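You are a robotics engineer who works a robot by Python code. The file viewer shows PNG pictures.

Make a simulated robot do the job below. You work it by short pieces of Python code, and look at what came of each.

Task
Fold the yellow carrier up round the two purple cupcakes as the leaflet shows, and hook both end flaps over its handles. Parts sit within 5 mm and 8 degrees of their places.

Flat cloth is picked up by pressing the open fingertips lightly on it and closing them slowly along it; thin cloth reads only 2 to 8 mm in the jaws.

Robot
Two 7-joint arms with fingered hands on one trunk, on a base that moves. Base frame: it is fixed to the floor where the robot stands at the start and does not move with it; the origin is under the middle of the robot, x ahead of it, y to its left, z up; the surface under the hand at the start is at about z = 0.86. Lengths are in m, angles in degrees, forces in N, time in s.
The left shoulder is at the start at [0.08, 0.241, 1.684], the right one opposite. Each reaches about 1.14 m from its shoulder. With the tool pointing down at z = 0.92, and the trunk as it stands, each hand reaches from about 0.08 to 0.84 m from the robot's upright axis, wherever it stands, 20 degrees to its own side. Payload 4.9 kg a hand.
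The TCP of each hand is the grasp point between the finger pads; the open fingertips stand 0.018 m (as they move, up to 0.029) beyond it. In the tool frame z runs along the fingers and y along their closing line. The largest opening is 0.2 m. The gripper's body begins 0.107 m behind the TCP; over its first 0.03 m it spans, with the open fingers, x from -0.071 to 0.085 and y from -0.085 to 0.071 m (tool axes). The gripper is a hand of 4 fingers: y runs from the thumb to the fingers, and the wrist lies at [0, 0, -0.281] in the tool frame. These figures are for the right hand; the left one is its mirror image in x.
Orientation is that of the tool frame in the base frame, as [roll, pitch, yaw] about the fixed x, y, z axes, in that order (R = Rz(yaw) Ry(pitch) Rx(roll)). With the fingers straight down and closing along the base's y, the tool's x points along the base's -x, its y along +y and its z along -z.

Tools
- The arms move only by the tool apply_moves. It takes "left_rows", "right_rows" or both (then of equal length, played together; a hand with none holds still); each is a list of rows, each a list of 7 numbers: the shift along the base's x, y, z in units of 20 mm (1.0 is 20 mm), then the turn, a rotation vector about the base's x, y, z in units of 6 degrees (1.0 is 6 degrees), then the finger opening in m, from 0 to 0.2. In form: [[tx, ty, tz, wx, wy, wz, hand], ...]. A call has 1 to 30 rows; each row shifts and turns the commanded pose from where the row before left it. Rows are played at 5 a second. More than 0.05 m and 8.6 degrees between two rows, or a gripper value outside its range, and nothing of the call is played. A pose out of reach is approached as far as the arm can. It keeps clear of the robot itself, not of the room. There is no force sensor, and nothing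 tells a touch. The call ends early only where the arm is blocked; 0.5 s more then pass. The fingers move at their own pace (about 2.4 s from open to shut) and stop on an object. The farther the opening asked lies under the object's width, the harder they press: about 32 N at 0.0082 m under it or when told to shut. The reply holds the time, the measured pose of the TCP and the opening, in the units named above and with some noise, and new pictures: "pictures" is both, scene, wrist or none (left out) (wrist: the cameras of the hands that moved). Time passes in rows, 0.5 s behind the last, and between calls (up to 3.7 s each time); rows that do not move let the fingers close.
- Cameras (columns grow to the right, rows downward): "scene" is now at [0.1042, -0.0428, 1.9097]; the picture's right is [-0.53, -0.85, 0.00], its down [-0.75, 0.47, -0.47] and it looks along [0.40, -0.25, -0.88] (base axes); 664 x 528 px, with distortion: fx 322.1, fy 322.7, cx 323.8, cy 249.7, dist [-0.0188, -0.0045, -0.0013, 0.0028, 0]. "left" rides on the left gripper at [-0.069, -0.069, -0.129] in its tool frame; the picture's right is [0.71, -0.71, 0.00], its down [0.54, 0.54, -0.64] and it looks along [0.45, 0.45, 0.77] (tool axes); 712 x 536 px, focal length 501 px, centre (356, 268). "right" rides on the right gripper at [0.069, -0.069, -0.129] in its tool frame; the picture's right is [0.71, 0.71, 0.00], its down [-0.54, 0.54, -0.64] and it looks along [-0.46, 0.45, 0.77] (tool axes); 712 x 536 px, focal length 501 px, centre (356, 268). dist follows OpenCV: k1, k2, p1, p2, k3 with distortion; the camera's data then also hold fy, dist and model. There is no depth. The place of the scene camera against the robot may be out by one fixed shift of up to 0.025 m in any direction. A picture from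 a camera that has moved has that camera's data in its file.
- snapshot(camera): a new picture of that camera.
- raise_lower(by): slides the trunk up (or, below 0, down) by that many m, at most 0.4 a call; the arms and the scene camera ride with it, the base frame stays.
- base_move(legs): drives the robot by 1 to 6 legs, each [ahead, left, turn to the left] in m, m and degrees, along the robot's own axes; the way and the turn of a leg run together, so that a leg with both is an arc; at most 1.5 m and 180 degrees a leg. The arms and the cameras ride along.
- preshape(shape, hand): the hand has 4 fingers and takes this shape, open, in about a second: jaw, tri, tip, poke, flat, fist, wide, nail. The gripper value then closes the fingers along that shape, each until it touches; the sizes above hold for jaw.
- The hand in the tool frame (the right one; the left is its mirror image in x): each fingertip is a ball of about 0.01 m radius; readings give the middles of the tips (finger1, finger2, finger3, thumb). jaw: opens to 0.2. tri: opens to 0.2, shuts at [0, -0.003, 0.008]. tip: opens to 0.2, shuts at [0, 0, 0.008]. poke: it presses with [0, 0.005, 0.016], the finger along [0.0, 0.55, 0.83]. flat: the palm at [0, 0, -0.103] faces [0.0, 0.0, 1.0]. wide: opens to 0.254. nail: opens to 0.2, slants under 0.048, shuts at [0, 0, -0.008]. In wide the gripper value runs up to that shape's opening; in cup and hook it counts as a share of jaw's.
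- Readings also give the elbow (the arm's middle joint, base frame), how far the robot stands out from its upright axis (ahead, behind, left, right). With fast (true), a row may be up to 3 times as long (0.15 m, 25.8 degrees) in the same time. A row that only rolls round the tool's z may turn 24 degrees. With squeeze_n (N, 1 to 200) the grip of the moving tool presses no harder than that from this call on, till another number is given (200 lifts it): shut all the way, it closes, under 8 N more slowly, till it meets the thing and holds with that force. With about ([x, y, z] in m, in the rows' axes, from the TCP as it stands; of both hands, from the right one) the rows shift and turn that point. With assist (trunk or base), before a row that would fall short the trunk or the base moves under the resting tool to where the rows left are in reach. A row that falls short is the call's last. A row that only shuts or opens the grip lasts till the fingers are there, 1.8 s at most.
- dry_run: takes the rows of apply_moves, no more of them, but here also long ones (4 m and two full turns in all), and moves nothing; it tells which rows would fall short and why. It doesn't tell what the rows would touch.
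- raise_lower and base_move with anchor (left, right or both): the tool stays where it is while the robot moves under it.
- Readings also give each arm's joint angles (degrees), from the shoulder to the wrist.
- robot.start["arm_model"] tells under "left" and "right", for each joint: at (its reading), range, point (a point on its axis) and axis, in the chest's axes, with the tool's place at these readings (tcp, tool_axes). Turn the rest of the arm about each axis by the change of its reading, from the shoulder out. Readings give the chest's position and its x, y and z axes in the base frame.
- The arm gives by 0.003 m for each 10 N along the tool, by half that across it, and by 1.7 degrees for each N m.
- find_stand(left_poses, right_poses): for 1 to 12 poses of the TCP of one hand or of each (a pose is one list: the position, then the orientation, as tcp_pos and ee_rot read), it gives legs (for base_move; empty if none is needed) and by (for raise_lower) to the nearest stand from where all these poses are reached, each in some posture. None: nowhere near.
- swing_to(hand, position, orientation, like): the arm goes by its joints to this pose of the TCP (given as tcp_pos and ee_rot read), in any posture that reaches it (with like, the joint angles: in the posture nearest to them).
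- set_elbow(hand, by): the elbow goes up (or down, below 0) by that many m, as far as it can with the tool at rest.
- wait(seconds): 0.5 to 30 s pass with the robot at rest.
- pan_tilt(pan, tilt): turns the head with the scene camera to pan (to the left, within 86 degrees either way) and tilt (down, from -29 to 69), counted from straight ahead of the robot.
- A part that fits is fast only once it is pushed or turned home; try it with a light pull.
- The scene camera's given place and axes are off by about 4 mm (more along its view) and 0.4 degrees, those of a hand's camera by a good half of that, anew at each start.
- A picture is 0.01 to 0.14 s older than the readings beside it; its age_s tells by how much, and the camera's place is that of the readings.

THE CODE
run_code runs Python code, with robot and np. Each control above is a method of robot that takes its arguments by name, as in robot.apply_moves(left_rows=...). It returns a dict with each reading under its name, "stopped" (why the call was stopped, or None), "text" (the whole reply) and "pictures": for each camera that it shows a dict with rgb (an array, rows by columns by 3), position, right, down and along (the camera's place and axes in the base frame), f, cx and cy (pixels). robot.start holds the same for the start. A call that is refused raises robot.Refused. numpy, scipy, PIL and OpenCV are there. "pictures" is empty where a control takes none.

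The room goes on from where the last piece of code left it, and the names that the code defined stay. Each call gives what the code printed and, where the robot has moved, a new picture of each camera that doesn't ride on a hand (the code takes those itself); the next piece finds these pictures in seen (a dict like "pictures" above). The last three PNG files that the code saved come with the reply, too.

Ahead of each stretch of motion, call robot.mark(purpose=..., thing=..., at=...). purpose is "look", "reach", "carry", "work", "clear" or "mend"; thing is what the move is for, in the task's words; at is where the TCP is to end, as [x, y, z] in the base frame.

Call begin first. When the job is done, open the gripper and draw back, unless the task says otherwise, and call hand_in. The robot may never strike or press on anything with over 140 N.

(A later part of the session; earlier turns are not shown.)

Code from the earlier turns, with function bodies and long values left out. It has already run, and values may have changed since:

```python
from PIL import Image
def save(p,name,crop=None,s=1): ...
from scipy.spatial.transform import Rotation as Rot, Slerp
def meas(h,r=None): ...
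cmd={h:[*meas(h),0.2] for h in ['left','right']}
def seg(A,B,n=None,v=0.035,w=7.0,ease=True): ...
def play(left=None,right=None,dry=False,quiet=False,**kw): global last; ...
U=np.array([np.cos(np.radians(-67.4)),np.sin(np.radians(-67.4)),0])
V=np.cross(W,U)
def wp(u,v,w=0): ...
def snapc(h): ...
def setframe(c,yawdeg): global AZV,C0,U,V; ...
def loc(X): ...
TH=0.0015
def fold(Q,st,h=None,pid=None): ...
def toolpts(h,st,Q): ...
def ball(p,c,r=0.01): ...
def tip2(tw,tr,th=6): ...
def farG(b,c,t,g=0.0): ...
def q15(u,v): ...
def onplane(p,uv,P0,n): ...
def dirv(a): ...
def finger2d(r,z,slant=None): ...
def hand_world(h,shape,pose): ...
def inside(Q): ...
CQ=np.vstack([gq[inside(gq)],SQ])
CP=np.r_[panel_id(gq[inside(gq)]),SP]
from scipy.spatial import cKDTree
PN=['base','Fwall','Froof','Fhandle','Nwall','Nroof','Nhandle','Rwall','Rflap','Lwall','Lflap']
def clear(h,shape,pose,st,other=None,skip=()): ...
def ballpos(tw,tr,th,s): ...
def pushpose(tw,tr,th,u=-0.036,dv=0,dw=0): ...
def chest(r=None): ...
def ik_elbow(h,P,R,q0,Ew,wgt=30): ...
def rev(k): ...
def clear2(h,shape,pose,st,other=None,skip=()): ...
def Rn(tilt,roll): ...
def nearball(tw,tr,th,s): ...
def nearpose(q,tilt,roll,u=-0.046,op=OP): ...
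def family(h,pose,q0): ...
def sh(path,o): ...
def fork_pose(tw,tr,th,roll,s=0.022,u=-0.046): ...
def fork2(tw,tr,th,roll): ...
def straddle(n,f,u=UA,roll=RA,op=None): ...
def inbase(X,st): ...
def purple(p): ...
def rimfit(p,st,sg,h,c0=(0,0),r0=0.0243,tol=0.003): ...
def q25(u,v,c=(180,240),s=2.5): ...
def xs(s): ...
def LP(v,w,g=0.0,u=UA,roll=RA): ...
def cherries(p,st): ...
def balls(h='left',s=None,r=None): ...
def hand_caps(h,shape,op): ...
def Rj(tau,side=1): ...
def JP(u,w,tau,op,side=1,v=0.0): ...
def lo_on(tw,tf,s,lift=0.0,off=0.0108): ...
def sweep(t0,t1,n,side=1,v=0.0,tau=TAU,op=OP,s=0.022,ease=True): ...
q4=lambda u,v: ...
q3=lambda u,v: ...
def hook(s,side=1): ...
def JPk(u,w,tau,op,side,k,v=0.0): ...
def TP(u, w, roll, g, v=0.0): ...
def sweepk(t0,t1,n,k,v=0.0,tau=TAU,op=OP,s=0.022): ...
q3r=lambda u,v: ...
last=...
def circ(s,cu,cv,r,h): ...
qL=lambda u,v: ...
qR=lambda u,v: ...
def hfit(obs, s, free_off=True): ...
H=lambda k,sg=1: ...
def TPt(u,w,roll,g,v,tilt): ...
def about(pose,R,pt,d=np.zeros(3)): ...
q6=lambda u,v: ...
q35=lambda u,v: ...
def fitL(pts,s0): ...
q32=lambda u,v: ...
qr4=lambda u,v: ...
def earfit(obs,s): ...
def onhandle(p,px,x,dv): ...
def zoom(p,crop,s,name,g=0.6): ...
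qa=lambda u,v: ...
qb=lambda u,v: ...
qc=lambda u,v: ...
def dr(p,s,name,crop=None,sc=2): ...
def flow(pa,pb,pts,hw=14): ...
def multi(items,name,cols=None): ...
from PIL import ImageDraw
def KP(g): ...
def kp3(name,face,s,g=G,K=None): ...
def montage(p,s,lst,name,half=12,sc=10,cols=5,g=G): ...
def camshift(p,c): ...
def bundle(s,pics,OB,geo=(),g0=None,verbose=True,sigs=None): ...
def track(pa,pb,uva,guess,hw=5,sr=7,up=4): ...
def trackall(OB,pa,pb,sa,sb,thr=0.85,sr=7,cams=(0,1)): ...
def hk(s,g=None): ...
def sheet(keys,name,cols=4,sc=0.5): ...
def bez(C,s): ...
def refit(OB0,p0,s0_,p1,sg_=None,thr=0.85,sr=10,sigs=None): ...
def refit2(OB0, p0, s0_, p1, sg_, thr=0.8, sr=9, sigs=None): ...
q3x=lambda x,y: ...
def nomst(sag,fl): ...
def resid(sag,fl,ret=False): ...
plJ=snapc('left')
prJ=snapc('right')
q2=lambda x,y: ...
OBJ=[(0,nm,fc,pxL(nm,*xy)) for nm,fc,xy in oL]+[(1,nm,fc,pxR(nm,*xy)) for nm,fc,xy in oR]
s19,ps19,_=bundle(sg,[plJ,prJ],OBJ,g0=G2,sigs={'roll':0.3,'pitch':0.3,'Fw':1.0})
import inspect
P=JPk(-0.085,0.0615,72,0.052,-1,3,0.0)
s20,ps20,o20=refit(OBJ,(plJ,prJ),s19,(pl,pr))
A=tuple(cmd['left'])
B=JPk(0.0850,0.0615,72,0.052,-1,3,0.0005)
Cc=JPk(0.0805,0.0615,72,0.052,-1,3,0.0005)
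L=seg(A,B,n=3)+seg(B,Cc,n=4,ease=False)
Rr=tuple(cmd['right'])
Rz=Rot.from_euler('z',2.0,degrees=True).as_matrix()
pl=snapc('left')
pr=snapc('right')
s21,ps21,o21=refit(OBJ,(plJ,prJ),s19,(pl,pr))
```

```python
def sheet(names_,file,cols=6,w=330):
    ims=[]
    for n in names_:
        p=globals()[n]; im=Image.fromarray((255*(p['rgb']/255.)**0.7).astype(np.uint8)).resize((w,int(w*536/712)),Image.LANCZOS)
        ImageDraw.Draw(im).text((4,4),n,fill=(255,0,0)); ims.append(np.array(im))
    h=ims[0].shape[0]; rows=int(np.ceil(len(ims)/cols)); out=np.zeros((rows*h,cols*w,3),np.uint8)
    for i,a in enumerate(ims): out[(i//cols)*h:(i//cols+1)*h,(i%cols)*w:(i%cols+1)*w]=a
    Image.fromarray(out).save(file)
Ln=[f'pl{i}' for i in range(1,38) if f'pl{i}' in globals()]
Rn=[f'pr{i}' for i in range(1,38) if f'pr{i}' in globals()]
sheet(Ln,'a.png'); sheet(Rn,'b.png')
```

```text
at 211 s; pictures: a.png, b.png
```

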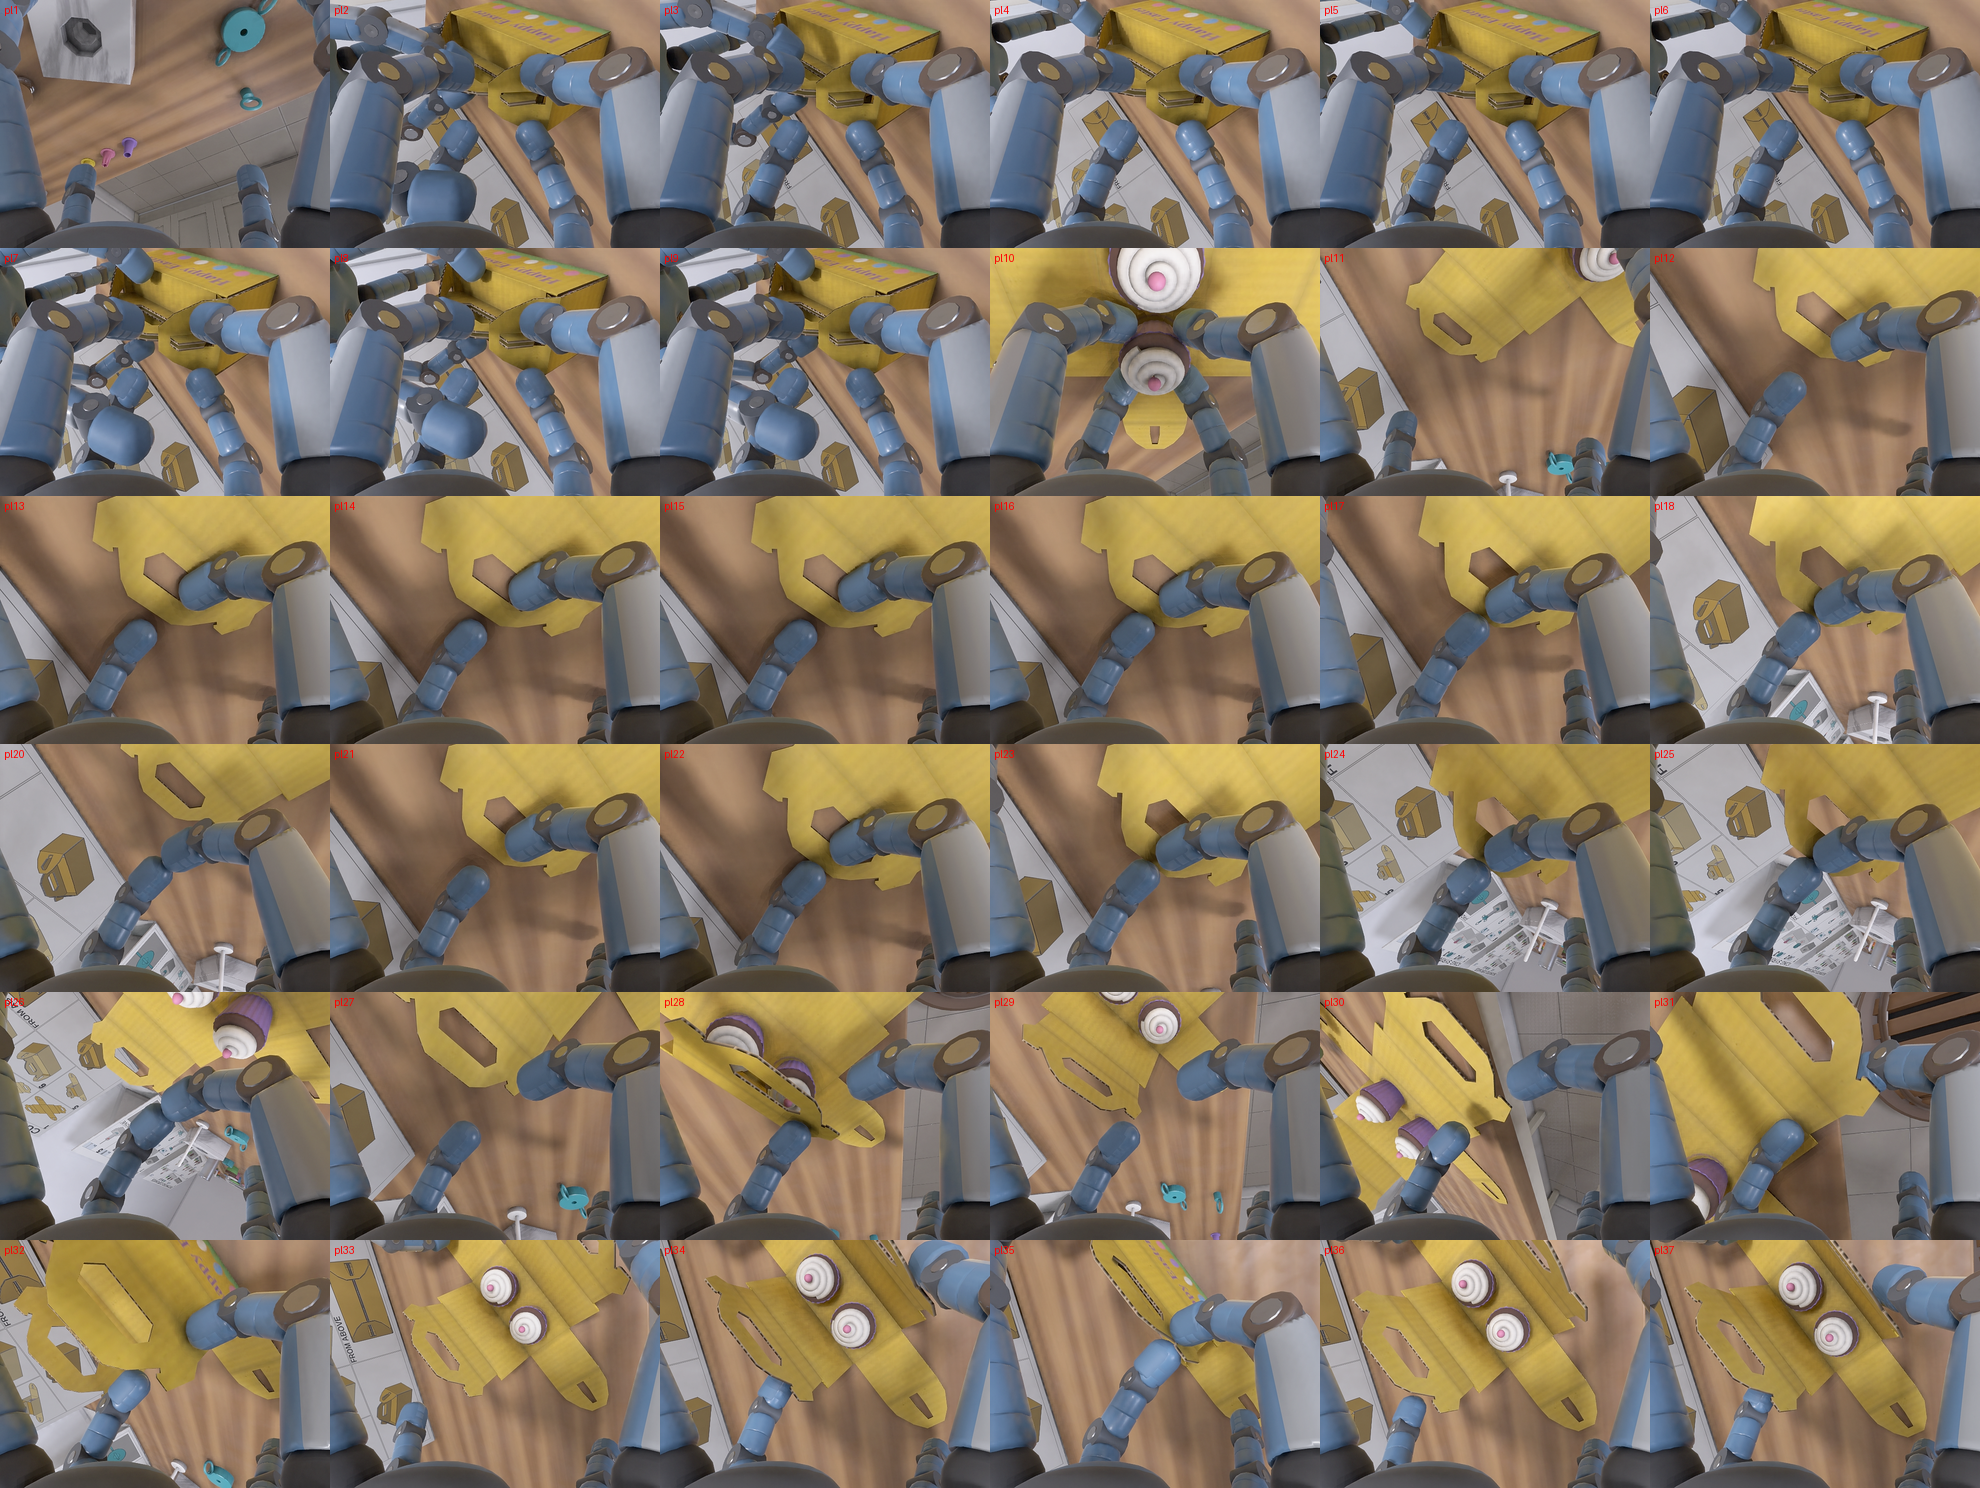

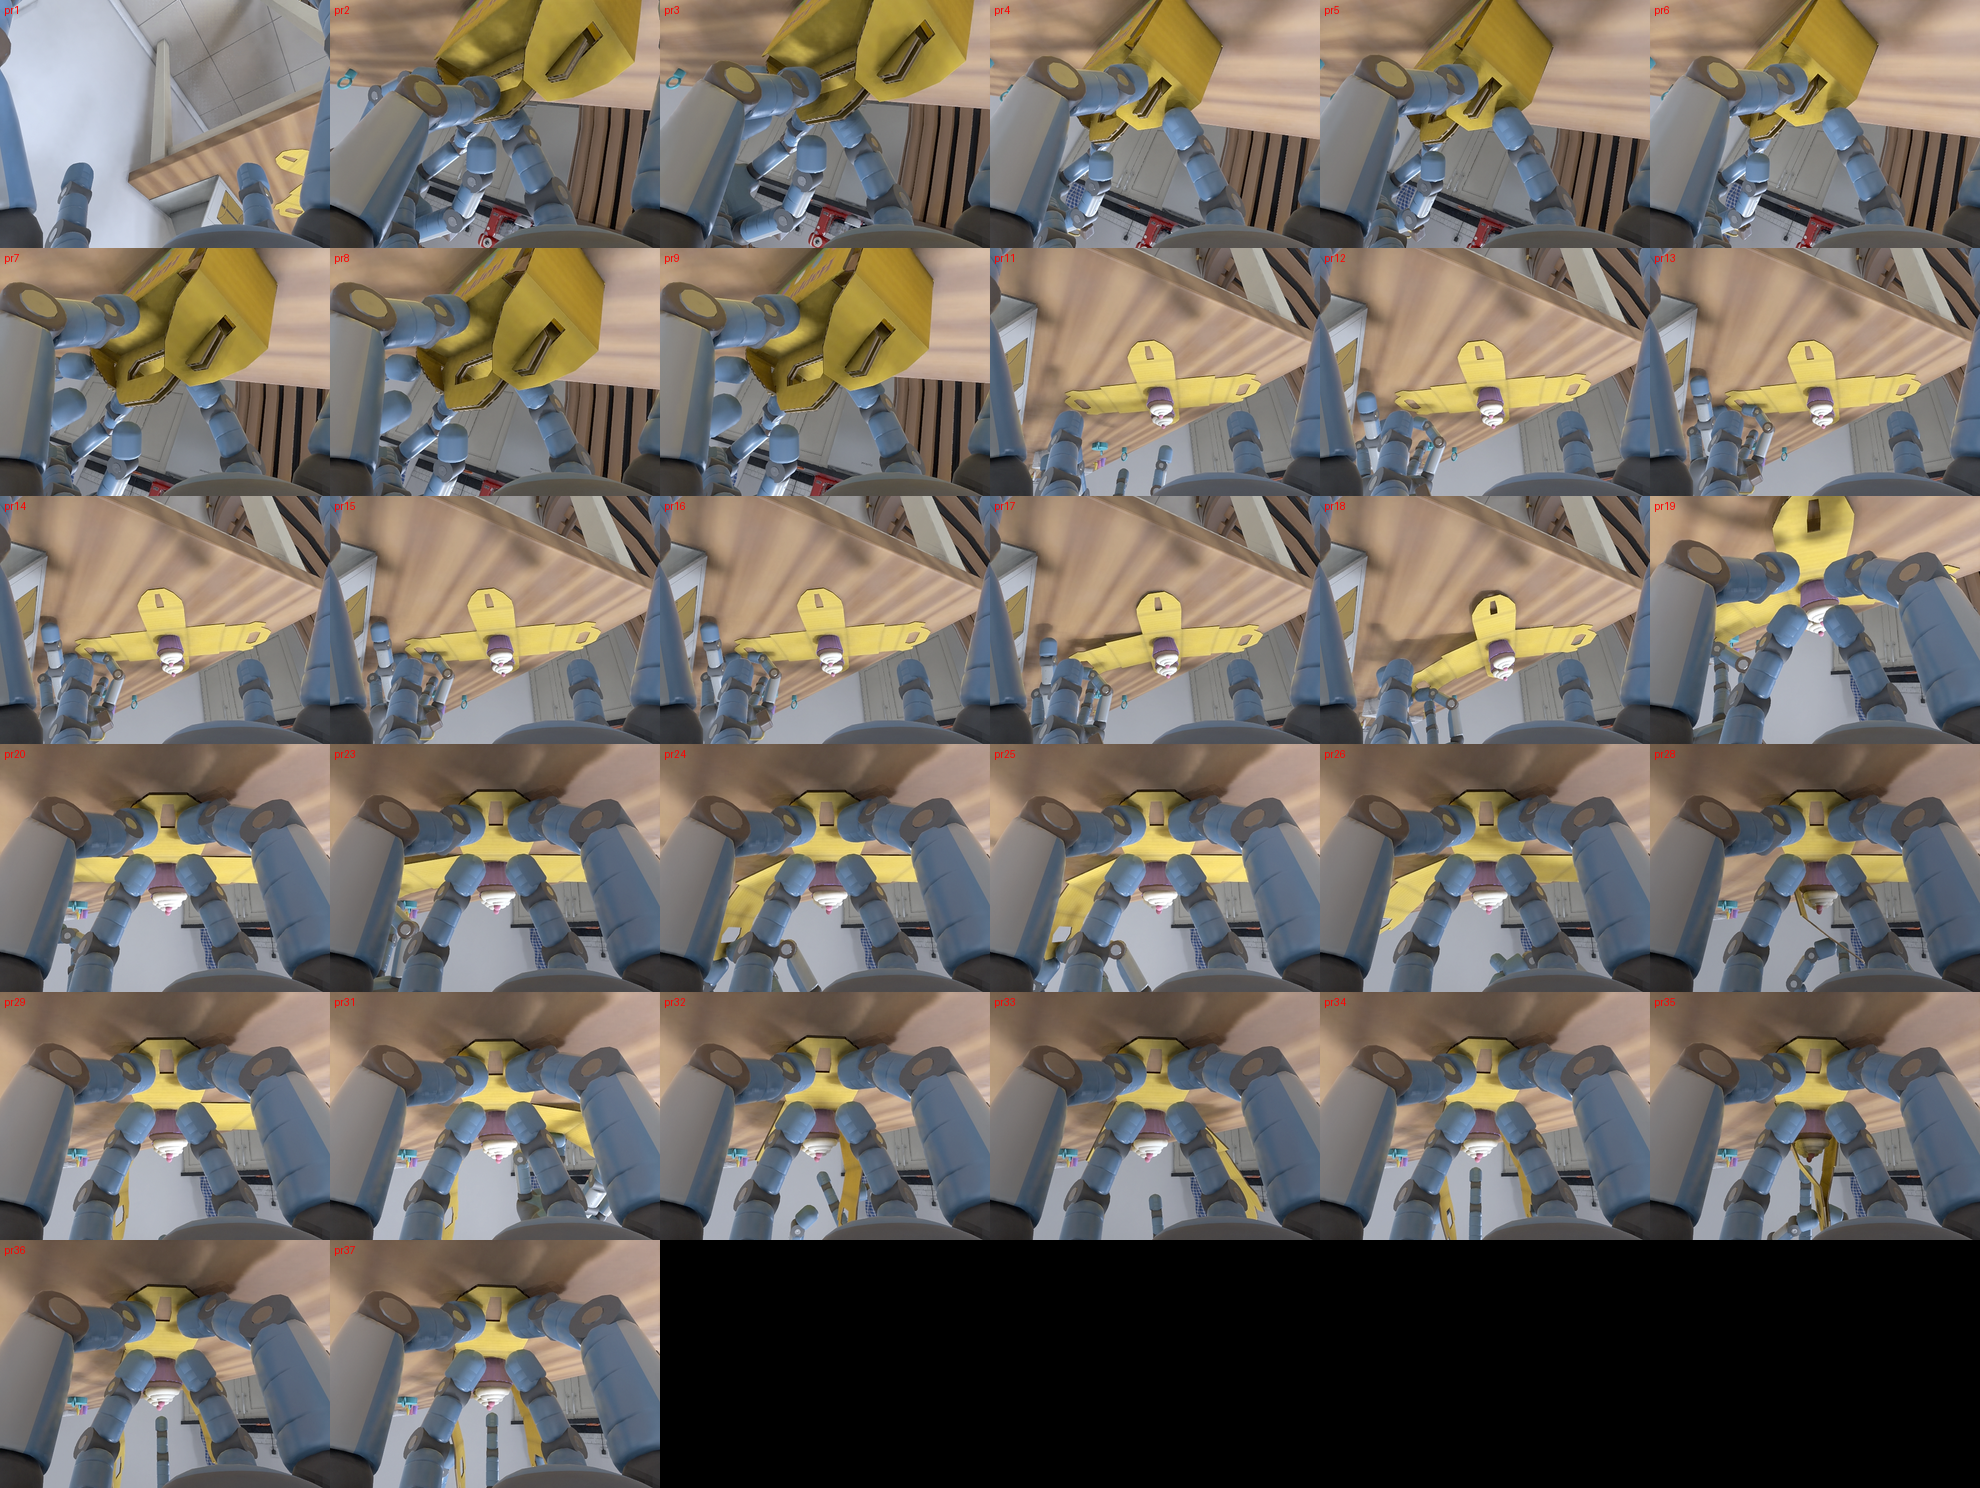

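```python
sheet(['plB','prB','plC','prC','plD','prD','plE','prE','plF','prF','plG','prG'],'a.png',cols=4,w=500)
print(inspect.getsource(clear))
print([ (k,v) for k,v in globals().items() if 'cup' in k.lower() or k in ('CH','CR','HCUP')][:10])
```

```text
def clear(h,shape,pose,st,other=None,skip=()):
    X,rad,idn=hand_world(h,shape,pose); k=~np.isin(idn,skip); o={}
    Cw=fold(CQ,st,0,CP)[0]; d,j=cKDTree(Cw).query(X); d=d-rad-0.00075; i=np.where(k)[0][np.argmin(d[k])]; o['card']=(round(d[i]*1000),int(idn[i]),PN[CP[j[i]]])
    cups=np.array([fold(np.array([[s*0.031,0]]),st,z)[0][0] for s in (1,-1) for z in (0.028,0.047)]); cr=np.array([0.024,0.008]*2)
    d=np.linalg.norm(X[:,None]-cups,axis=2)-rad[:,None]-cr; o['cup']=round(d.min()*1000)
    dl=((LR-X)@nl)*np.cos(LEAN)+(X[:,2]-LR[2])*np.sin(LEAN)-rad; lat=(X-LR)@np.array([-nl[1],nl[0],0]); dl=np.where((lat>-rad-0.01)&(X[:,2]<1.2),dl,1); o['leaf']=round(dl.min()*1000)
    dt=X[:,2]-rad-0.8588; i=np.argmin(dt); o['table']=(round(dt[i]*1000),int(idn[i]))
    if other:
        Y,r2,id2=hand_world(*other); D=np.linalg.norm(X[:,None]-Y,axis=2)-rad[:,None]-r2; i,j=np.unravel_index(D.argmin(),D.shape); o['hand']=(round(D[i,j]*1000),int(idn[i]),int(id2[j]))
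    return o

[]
at 211 s; pictures: a.png
```

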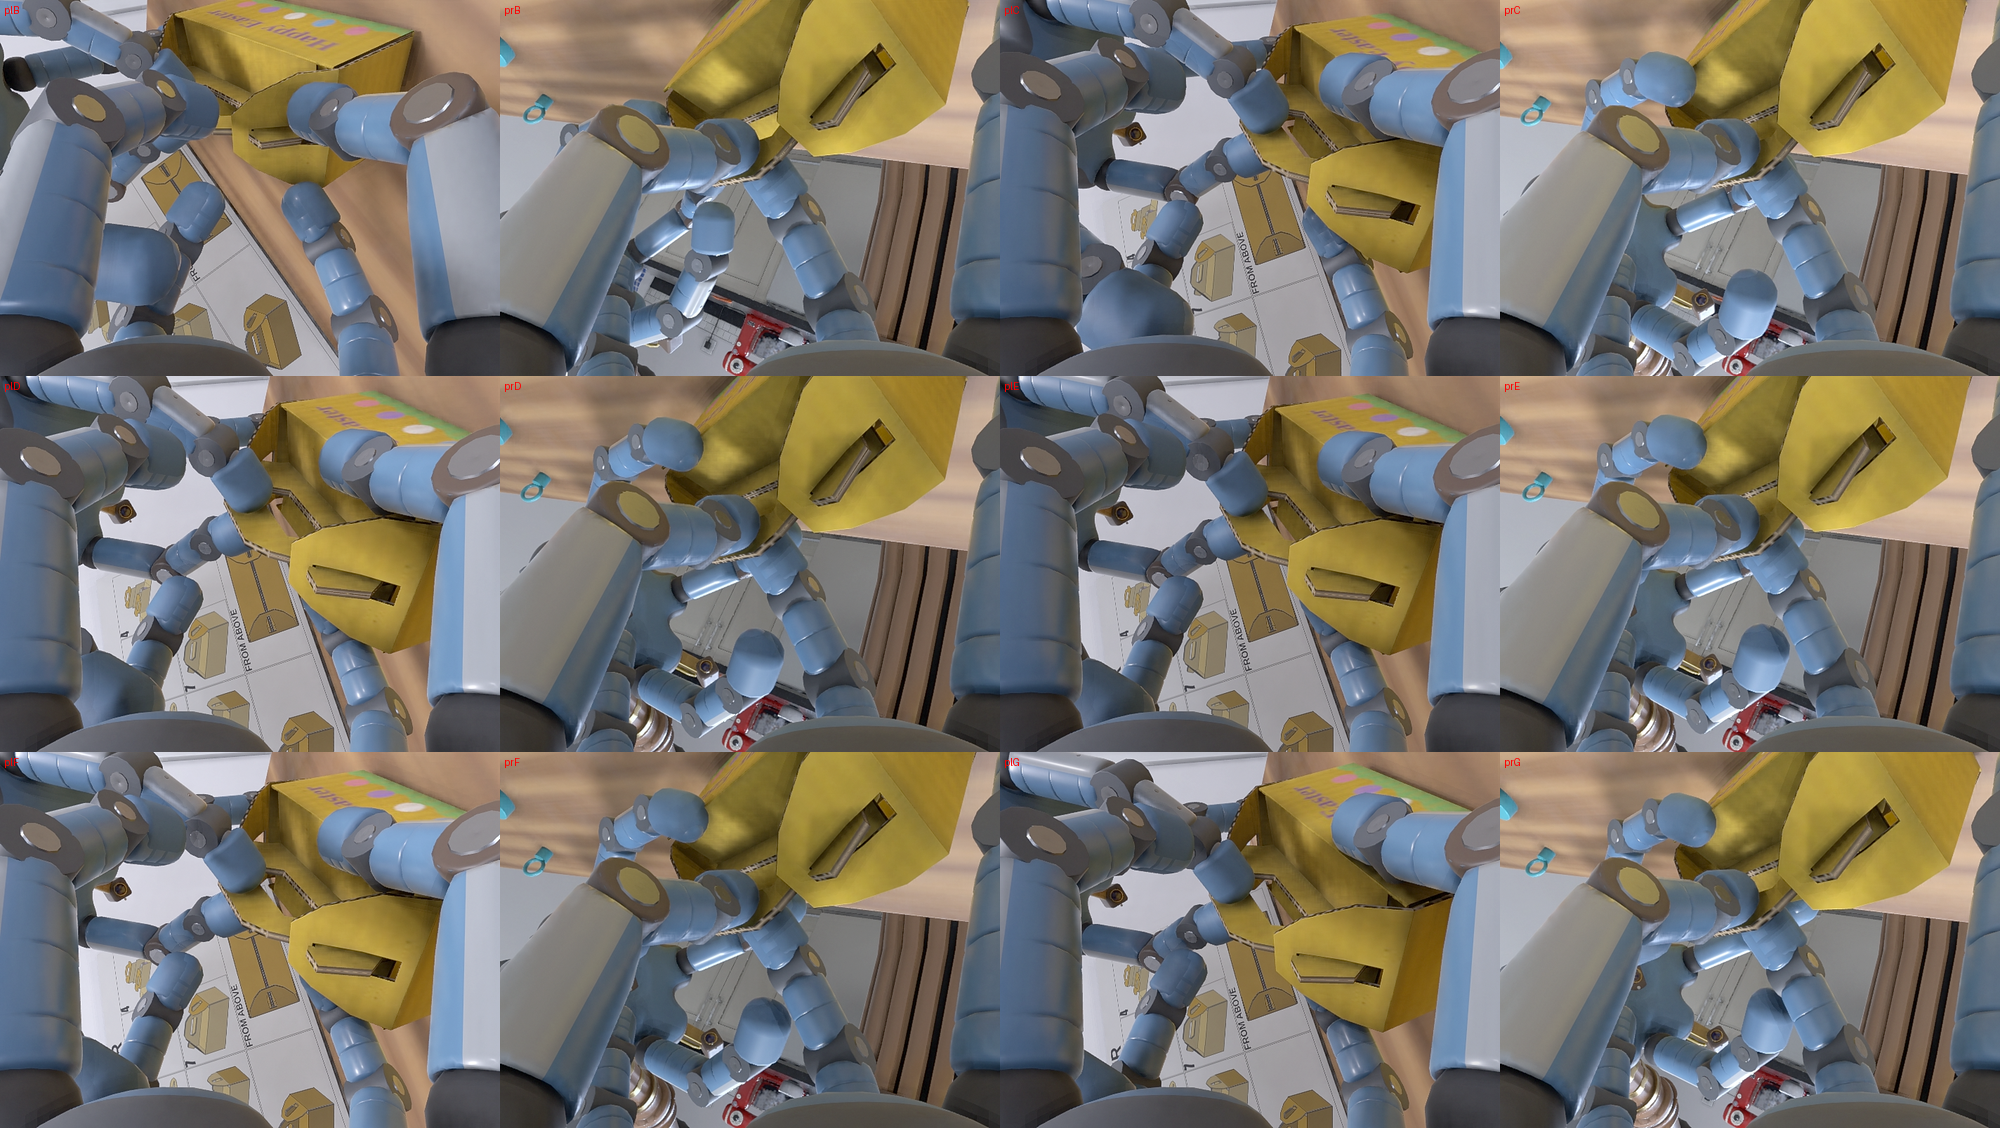

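```python
setframe([s21[0],s21[1],0.8601],s21[3])
Pm,Rm=meas('right')
tipc=Pm+Rm[:,2]*0.008
for a in (0,4,6,8,10,12,14):
    Q=Rot.from_rotvec(-V*np.radians(a)).as_matrix()
    pose=(tipc+Q@(Pm-tipc),Q@Rm,0.028)
    X,rad,idn=hand_world('right','tip',pose)
    Cw=fold(CQ,s21,0,CP)[0]; d,j=cKDTree(Cw).query(X); d=d-rad-0.00075
    k=inbase(X,s21)[:,0]<0.04
    i=np.where(k)[0][d[k].argmin()]
    print(a,round(d[i]*1000,1),idn[i],PN[CP[j[i]]],(inbase(Cw[j[i]][None],s21)*1000).round(1),(inbase(X[i][None],s21)*1000).round(1),clear2('right','tip',pose,s21,('left','jaw',tuple(cmd['left']))))
```

```text
0 22.3 22 Fhandle [[-22.    1.4 116.8]] [[-38.5  -0.1 146. ]] {'card': (-2, 13, 'Rwall'), 'cup': 33, 'leaf': 148, 'table': (17, 3), 'hand': (27, 23, 3)}
4 17.4 22 Fhandle [[-22.    1.4 116.8]] [[-34.   -0.4 142.8]] {'card': (-2, 13, 'Rwall'), 'cup': 33, 'leaf': 154, 'table': (27, 3), 'hand': (19, 23, 3)}
6 15.2 22 Fhandle [[-22.    1.4 116.8]] [[-36.6  -0.4 138.7]] {'card': (-2, 13, 'Rwall'), 'cup': 33, 'leaf': 158, 'table': (32, 3), 'hand': (15, 23, 3)}
8 12.1 23 Lflap [[-41.1  -2.8 105.8]] [[-53.2  -0.1 125.5]] {'card': (-2, 13, 'Rwall'), 'cup': 33, 'leaf': 161, 'table': (37, 3), 'hand': (12, 23, 3)}
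10 9.4 22 Lflap [[-41.1  -2.8 105.8]] [[-50.6  -0.2 123.9]] {'card': (-2, 13, 'Rwall'), 'cup': 33, 'leaf': 164, 'table': (42, 3), 'hand': (9, 23, 3)}
12 5.2 23 Nhandle [[-55.   -2.9  99.9]] [[-57.1  -0.1 115.9]] {'card': (-2, 13, 'Rwall'), 'cup': 33, 'leaf': 168, 'table': (47, 3), 'hand': (7, 23, 3)}
14 0.9 23 Nhandle [[-55.   -2.9  99.9]] [[-58.7  -0.1 111.1]] {'card': (-2, 13, 'Rwall'), 'cup': 33, 'leaf': 171, 'table': (52, 3), 'hand': (6, 23, 3)}
at 211 s; pictures: none, as the robot has not moved
```

```python
plK,prK,OBK=pl,pr,o21
tip_local=np.array(last['right_fingertips'])[2]
Rc=cmd['right'][1]; Q=Rot.from_rotvec(-V*np.radians(6)).as_matrix()@Rot.from_euler('z',1.8,degrees=True).as_matrix()
R1=Q@Rc
off=meas('right')[0]-cmd['right'][0]; print(off*1000)
def SF(h,u=-0.005,v=-0.0012): return (wp(u,v,h)-R1@tip_local,R1,0.028)
A=tuple(cmd['right']); B=SF(0.137); Cc=SF(0.1315)
path=seg(A,B,n=4)+seg(B,Cc,n=2,ease=False)
for p in path: print(clear2('right','tip',p,s21,('left','jaw',tuple(cmd['left']))))
robot.mark(purpose='look',thing='yellow carrier handles',at=[float(x) for x in Cc[0]])
r=play(right=path)
print(balls('right',s21))
pl=snapc('left'); pr=snapc('right'); plL,prL=pl,pr
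save(pl,'l.png',s=2); save(pr,'r.png',s=2)
```

```text
[-1.2951  0.6447  0.0916]
{'card': (9, 13, 'Rwall'), 'cup': 42, 'leaf': 144, 'table': (20, 3), 'hand': (32, 23, 13)}
{'card': (12, 23, 'Fhandle'), 'cup': 53, 'leaf': 142, 'table': (26, 3), 'hand': (38, 23, 3)}
{'card': (9, 23, 'Fhandle'), 'cup': 65, 'leaf': 140, 'table': (33, 3), 'hand': (45, 23, 3)}
{'card': (8, 23, 'Fhandle'), 'cup': 74, 'leaf': 158, 'table': (37, 3), 'hand': (51, 23, 3)}
{'card': (5, 23, 'Fhandle'), 'cup': 73, 'leaf': 157, 'table': (34, 3), 'hand': (50, 23, 3)}
{'card': (2, 23, 'Fhandle'), 'cup': 71, 'leaf': 156, 'table': (32, 3), 'hand': (49, 23, 3)}
right tcp [ 0.5329 -0.5461  0.9346] err mm [-1.6  0.2  0.9] rot err [-0.1  0.4 -0.2] grip 0.0287 q [67.7, 34.7, -99.2, 95.4, 51.2, -83.5, -161.6]
[[268.7  -2.3  41.1]
 [126.1 -26.4  67.8]
 [ -5.6  -1.4 133. ]
 [126.1  22.5  68. ]]
at 212 s; pictures: scene, l.png, r.png
```

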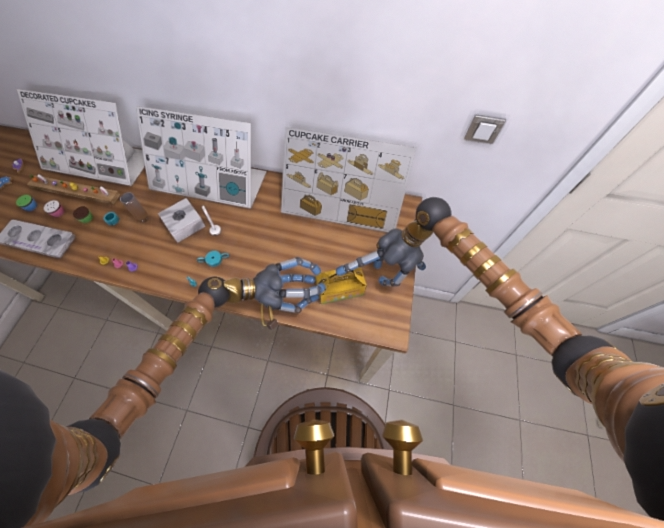

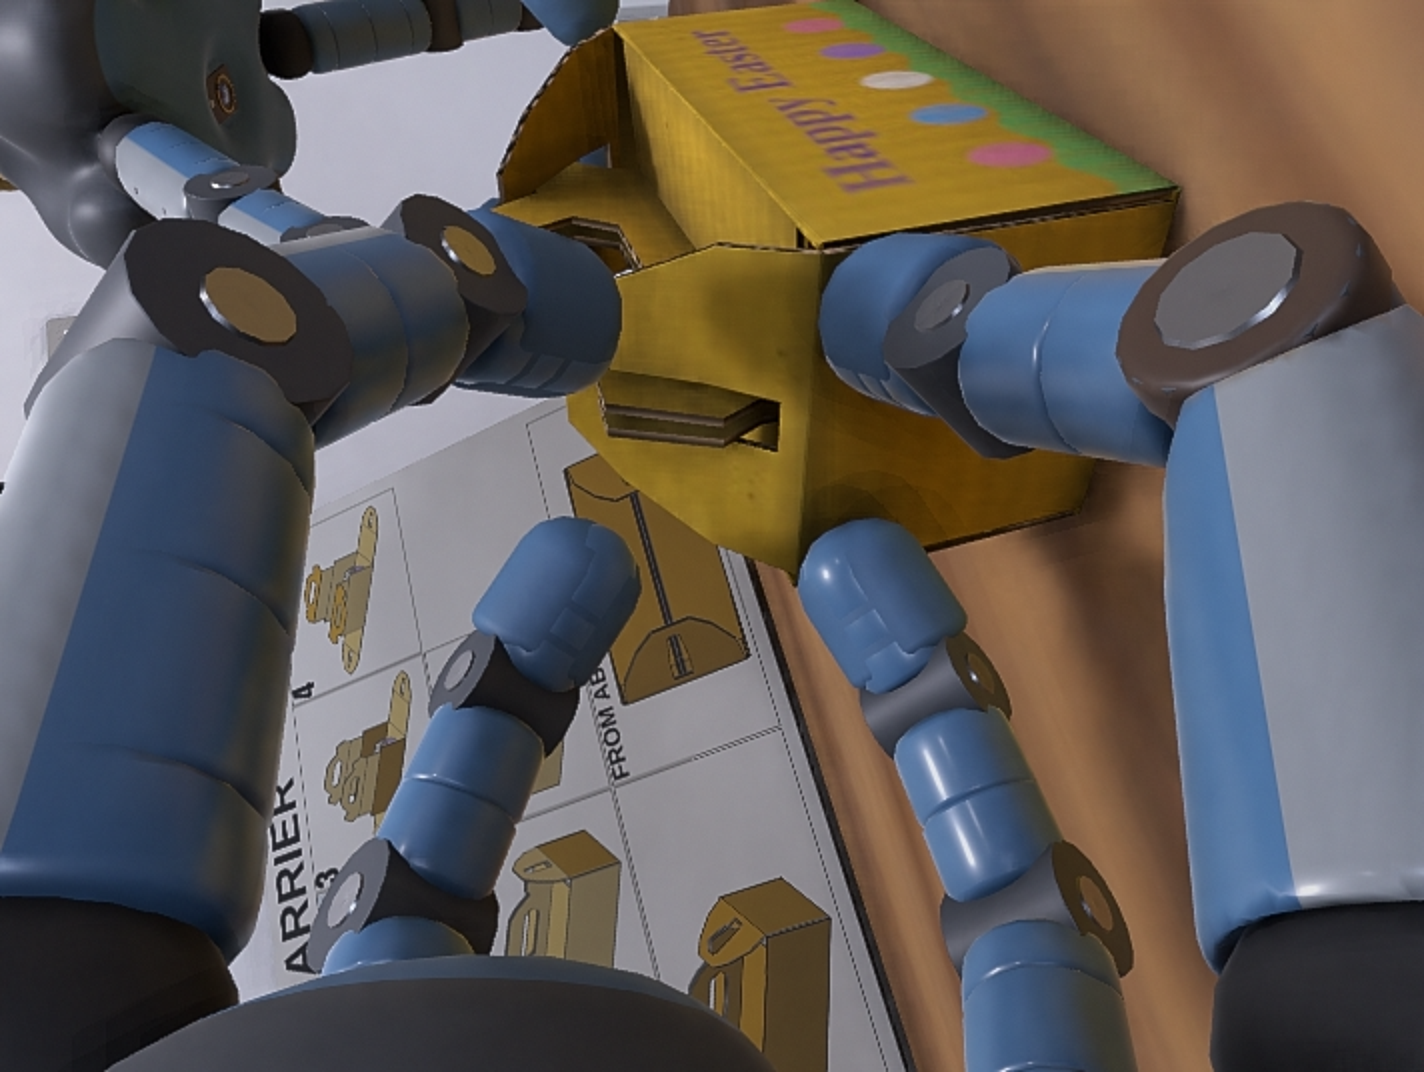

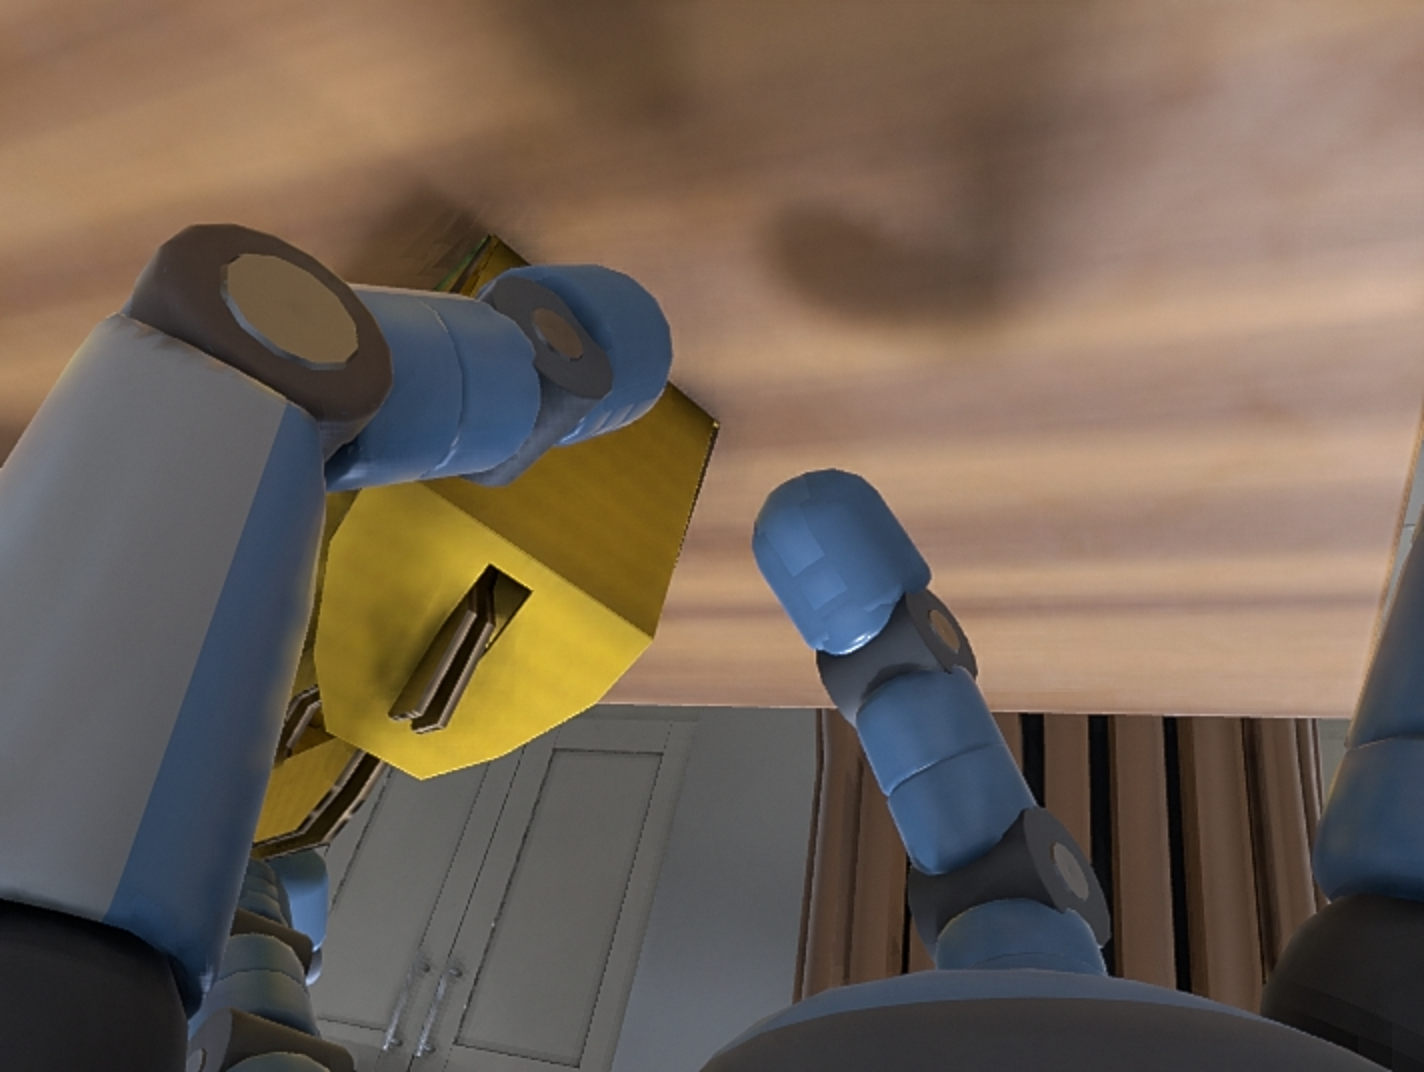

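```python
ft0=np.array(last['right_fingertips']); m0=meas('right')
Cc=SF(0.1250)
r=play(right=seg(tuple(cmd['right']),Cc,n=3,ease=False))
print(balls('right',s21)); print((np.array(last['right_fingertips'])-ft0)*1000)
pl=snapc('left'); pr=snapc('right'); plM,prM=pl,pr
def diffL(pa,pb,OB=OBK):
    out=[]
    for i,nm,fc,uv in OB:
        if i: continue
        q,sc=track(pa,pb,uv,uv,sr=8,up=8); out.append((nm,(q-uv).round(1).tolist(),round(float(sc),2)))
    print(out)
diffL(plK,plL); diffL(plK,plM)
multi([(plL,(240,60,450,300),4),(plM,(240,60,450,300),4)],'a.png')
```

```text
right tcp [ 0.5329 -0.5464  0.9273] err mm [-1.6 -0.1  0.1] rot err [ 0.3  0.4 -0. ] grip 0.0287 q [67.8, 34.4, -99.4, 94.5, 51.4, -82.7, -162.3]
[[268.8  -2.   32.8]
 [126.4 -26.5  60.5]
 [ -7.1  -1.7 128.9]
 [126.3  22.4  60.7]]
[[ 0.   0.   0. ]
 [ 0.   0.   0. ]
 [-2.8 -0.2 -1.4]
 [ 0.   0.   0. ]]
[('w0LN', [-0.6, 0.4], 0.95), ('b0LN', [-0.4, 0.0], 0.93), ('w1LN', [-0.2, 0.1], 0.98), ('r0LN', [-0.2, 0.1], 0.98), ('w1RN', [-0.1, 0.1], 0.65), ('r0RN', [0.0, 0.2], 0.96), ('r1RN', [0.0, 0.1], 0.96), ('s1LN', [-0.1, 0.0], 0.99), ('s1LF', [0.0, 0.0], 0.99), ('e1LN', [-0.1, -0.1], 0.98), ('e1LF', [-0.1, -0.1], 0.97), ('o1RN', [0.0, 0.1], 0.98), ('f3RN', [0.1, 0.2], 0.99)]
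[('w0LN', [-0.6, 0.4], 0.94), ('b0LN', [-0.4, 0.0], 0.91), ('w1LN', [0.0, 0.2], 0.98), ('r0LN', [-0.2, -0.1], 0.98), ('w1RN', [-0.1, 0.1], 0.94), ('r0RN', [0.1, 0.4], 0.96), ('r1RN', [-0.1, 0.1], 0.94), ('s1LN', [0.0, 0.0], 0.99), ('s1LF', [0.0, 0.0], 0.99), ('e1LN', [-0.1, 0.0], 0.99), ('e1LF', [0.0, -0.1], 0.98), ('o1RN', [0.0, 0.1], 0.98), ('f3RN', [0.2, 0.1], 0.99)]
at 213 s; pictures: scene, a.png
```

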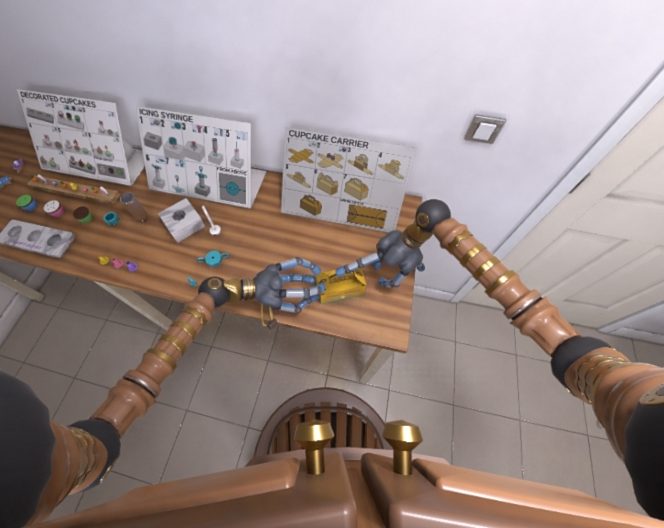

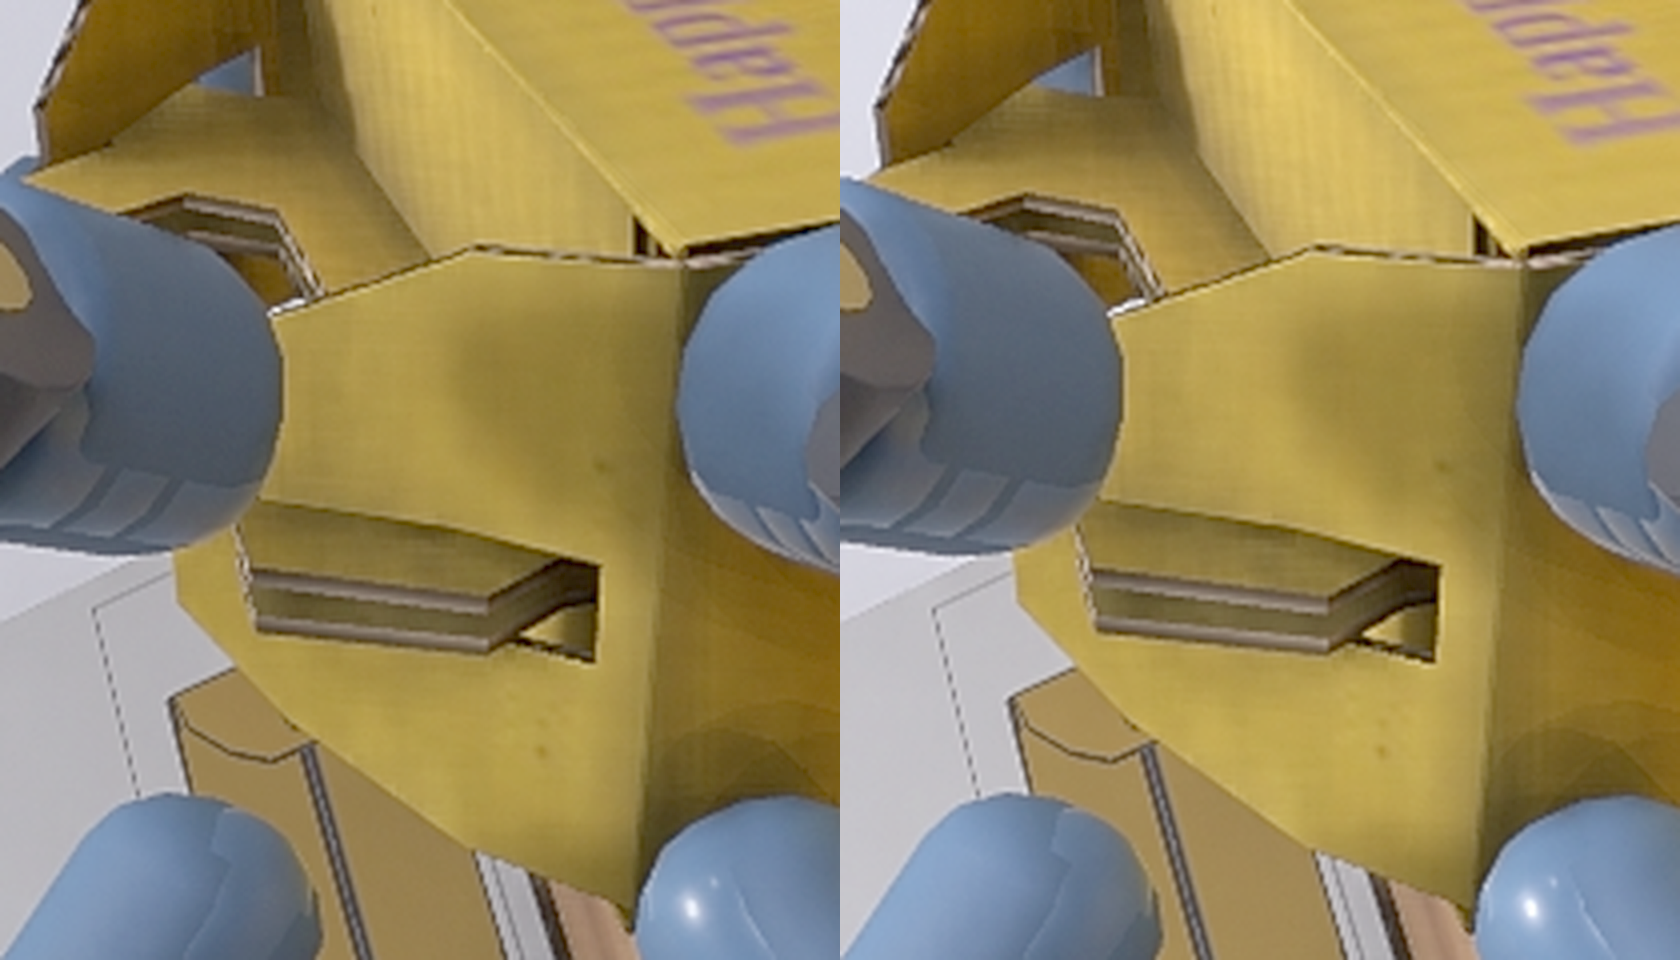

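```python
Cc=SF(0.117)
r=play(right=seg(tuple(cmd['right']),Cc,n=3,ease=False))
print(balls('right',s21)); print((np.array(last['right_fingertips'])-ft0)*1000)
pl=snapc('left'); pr=snapc('right'); plN,prN=pl,pr
diffL(plK,plN)
print(last['text'])
multi([(plL,(240,60,450,300),4),(plN,(240,60,450,300),4)],'a.png')
```

```text
right tcp [ 0.5331 -0.5458  0.9195] err mm [-1.4  0.5  0.3] rot err [ 0.1  0.3 -0.1] grip 0.0287 q [67.6, 34.1, -99.7, 93.4, 50.9, -81.9, -162.6]
[[268.4  -1.9  25.5]
 [125.8 -26.2  52.7]
 [ -4.6  -1.3 114.9]
 [125.8  22.7  52.9]]
[[ 0.   0.   0. ]
 [ 0.   0.   0. ]
 [ 2.1 -0.1  3. ]
 [ 0.   0.   0. ]]
[('w0LN', [1.6, 0.0], 0.94), ('b0LN', [1.6, 0.0], 0.83), ('w1LN', [-7.1, 6.2], 0.46), ('r0LN', [-8.0, 8.0], 0.41), ('w1RN', [4.1, -1.2], 0.43), ('r0RN', [5.9, 8.0], 0.8), ('r1RN', [-0.1, -2.9], 0.87), ('s1LN', [-6.0, -0.2], 0.59), ('s1LF', [-5.9, -8.0], 0.36), ('e1LN', [8.0, -1.0], 0.45), ('e1LF', [-3.2, 0.5], 0.43), ('o1RN', [0.8, -3.4], 0.59), ('f3RN', [-4.5, -8.0], 0.88)]
t: 214.3
left_tcp_pos: [0.4837, -0.3387, 0.949]
left_ee_rot: [114.6, 42.6, 31.3]
left_grip_width: 0.0523
left_shape: jaw
left_fingertips: [[-0.036, 0.0002, 0.0085], [0.0003, 0.0348, 0.0078], [0.0359, -0.0002, 0.0074], [0.0004, -0.036, 0.0068]]
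left_joint angles: [-76.4, -25.5, 52.9, 87.0, 101.7, -53.4, -54.2]
left_elbow: [0.0489, 0.0341, 1.1983]
right_tcp_pos: [0.5331, -0.5458, 0.9195]
right_ee_rot: [179.7, 18.2, -76.6]
right_grip_width: 0.0287
right_shape: tip
right_fingertips: [[0.1438, -0.0002, -0.0109], [0.0, 0.0245, 0.008], [-0.1434, 0.0003, -0.0106], [-0.0003, -0.0244, 0.0074]]
right_joint angles: [67.6, 34.1, -99.7, 93.4, 50.9, -81.9, -162.6]
right_elbow: [0.1905, -0.8312, 1.2437]
right joints allow a turn about the tool's z of: [360.0, -20.0]
trunk travel left (down, up): [-0.632, 0.208]
robot x, y, heading: [-0.0194, -0.3806, 0.1]
stands out: [0.671, 0.3, 0.499, 0.544]
chest position: [-0.0157, -0.3791, 1.6145]
chest axes: [[1.0, 0.0016, -0.0028], [-0.0016, 1.0, 0.0], [0.0028, 0.0, 1.0]]
head pan, tilt: [0.0, 59.9]
at 214 s; pictures: scene, a.png
```

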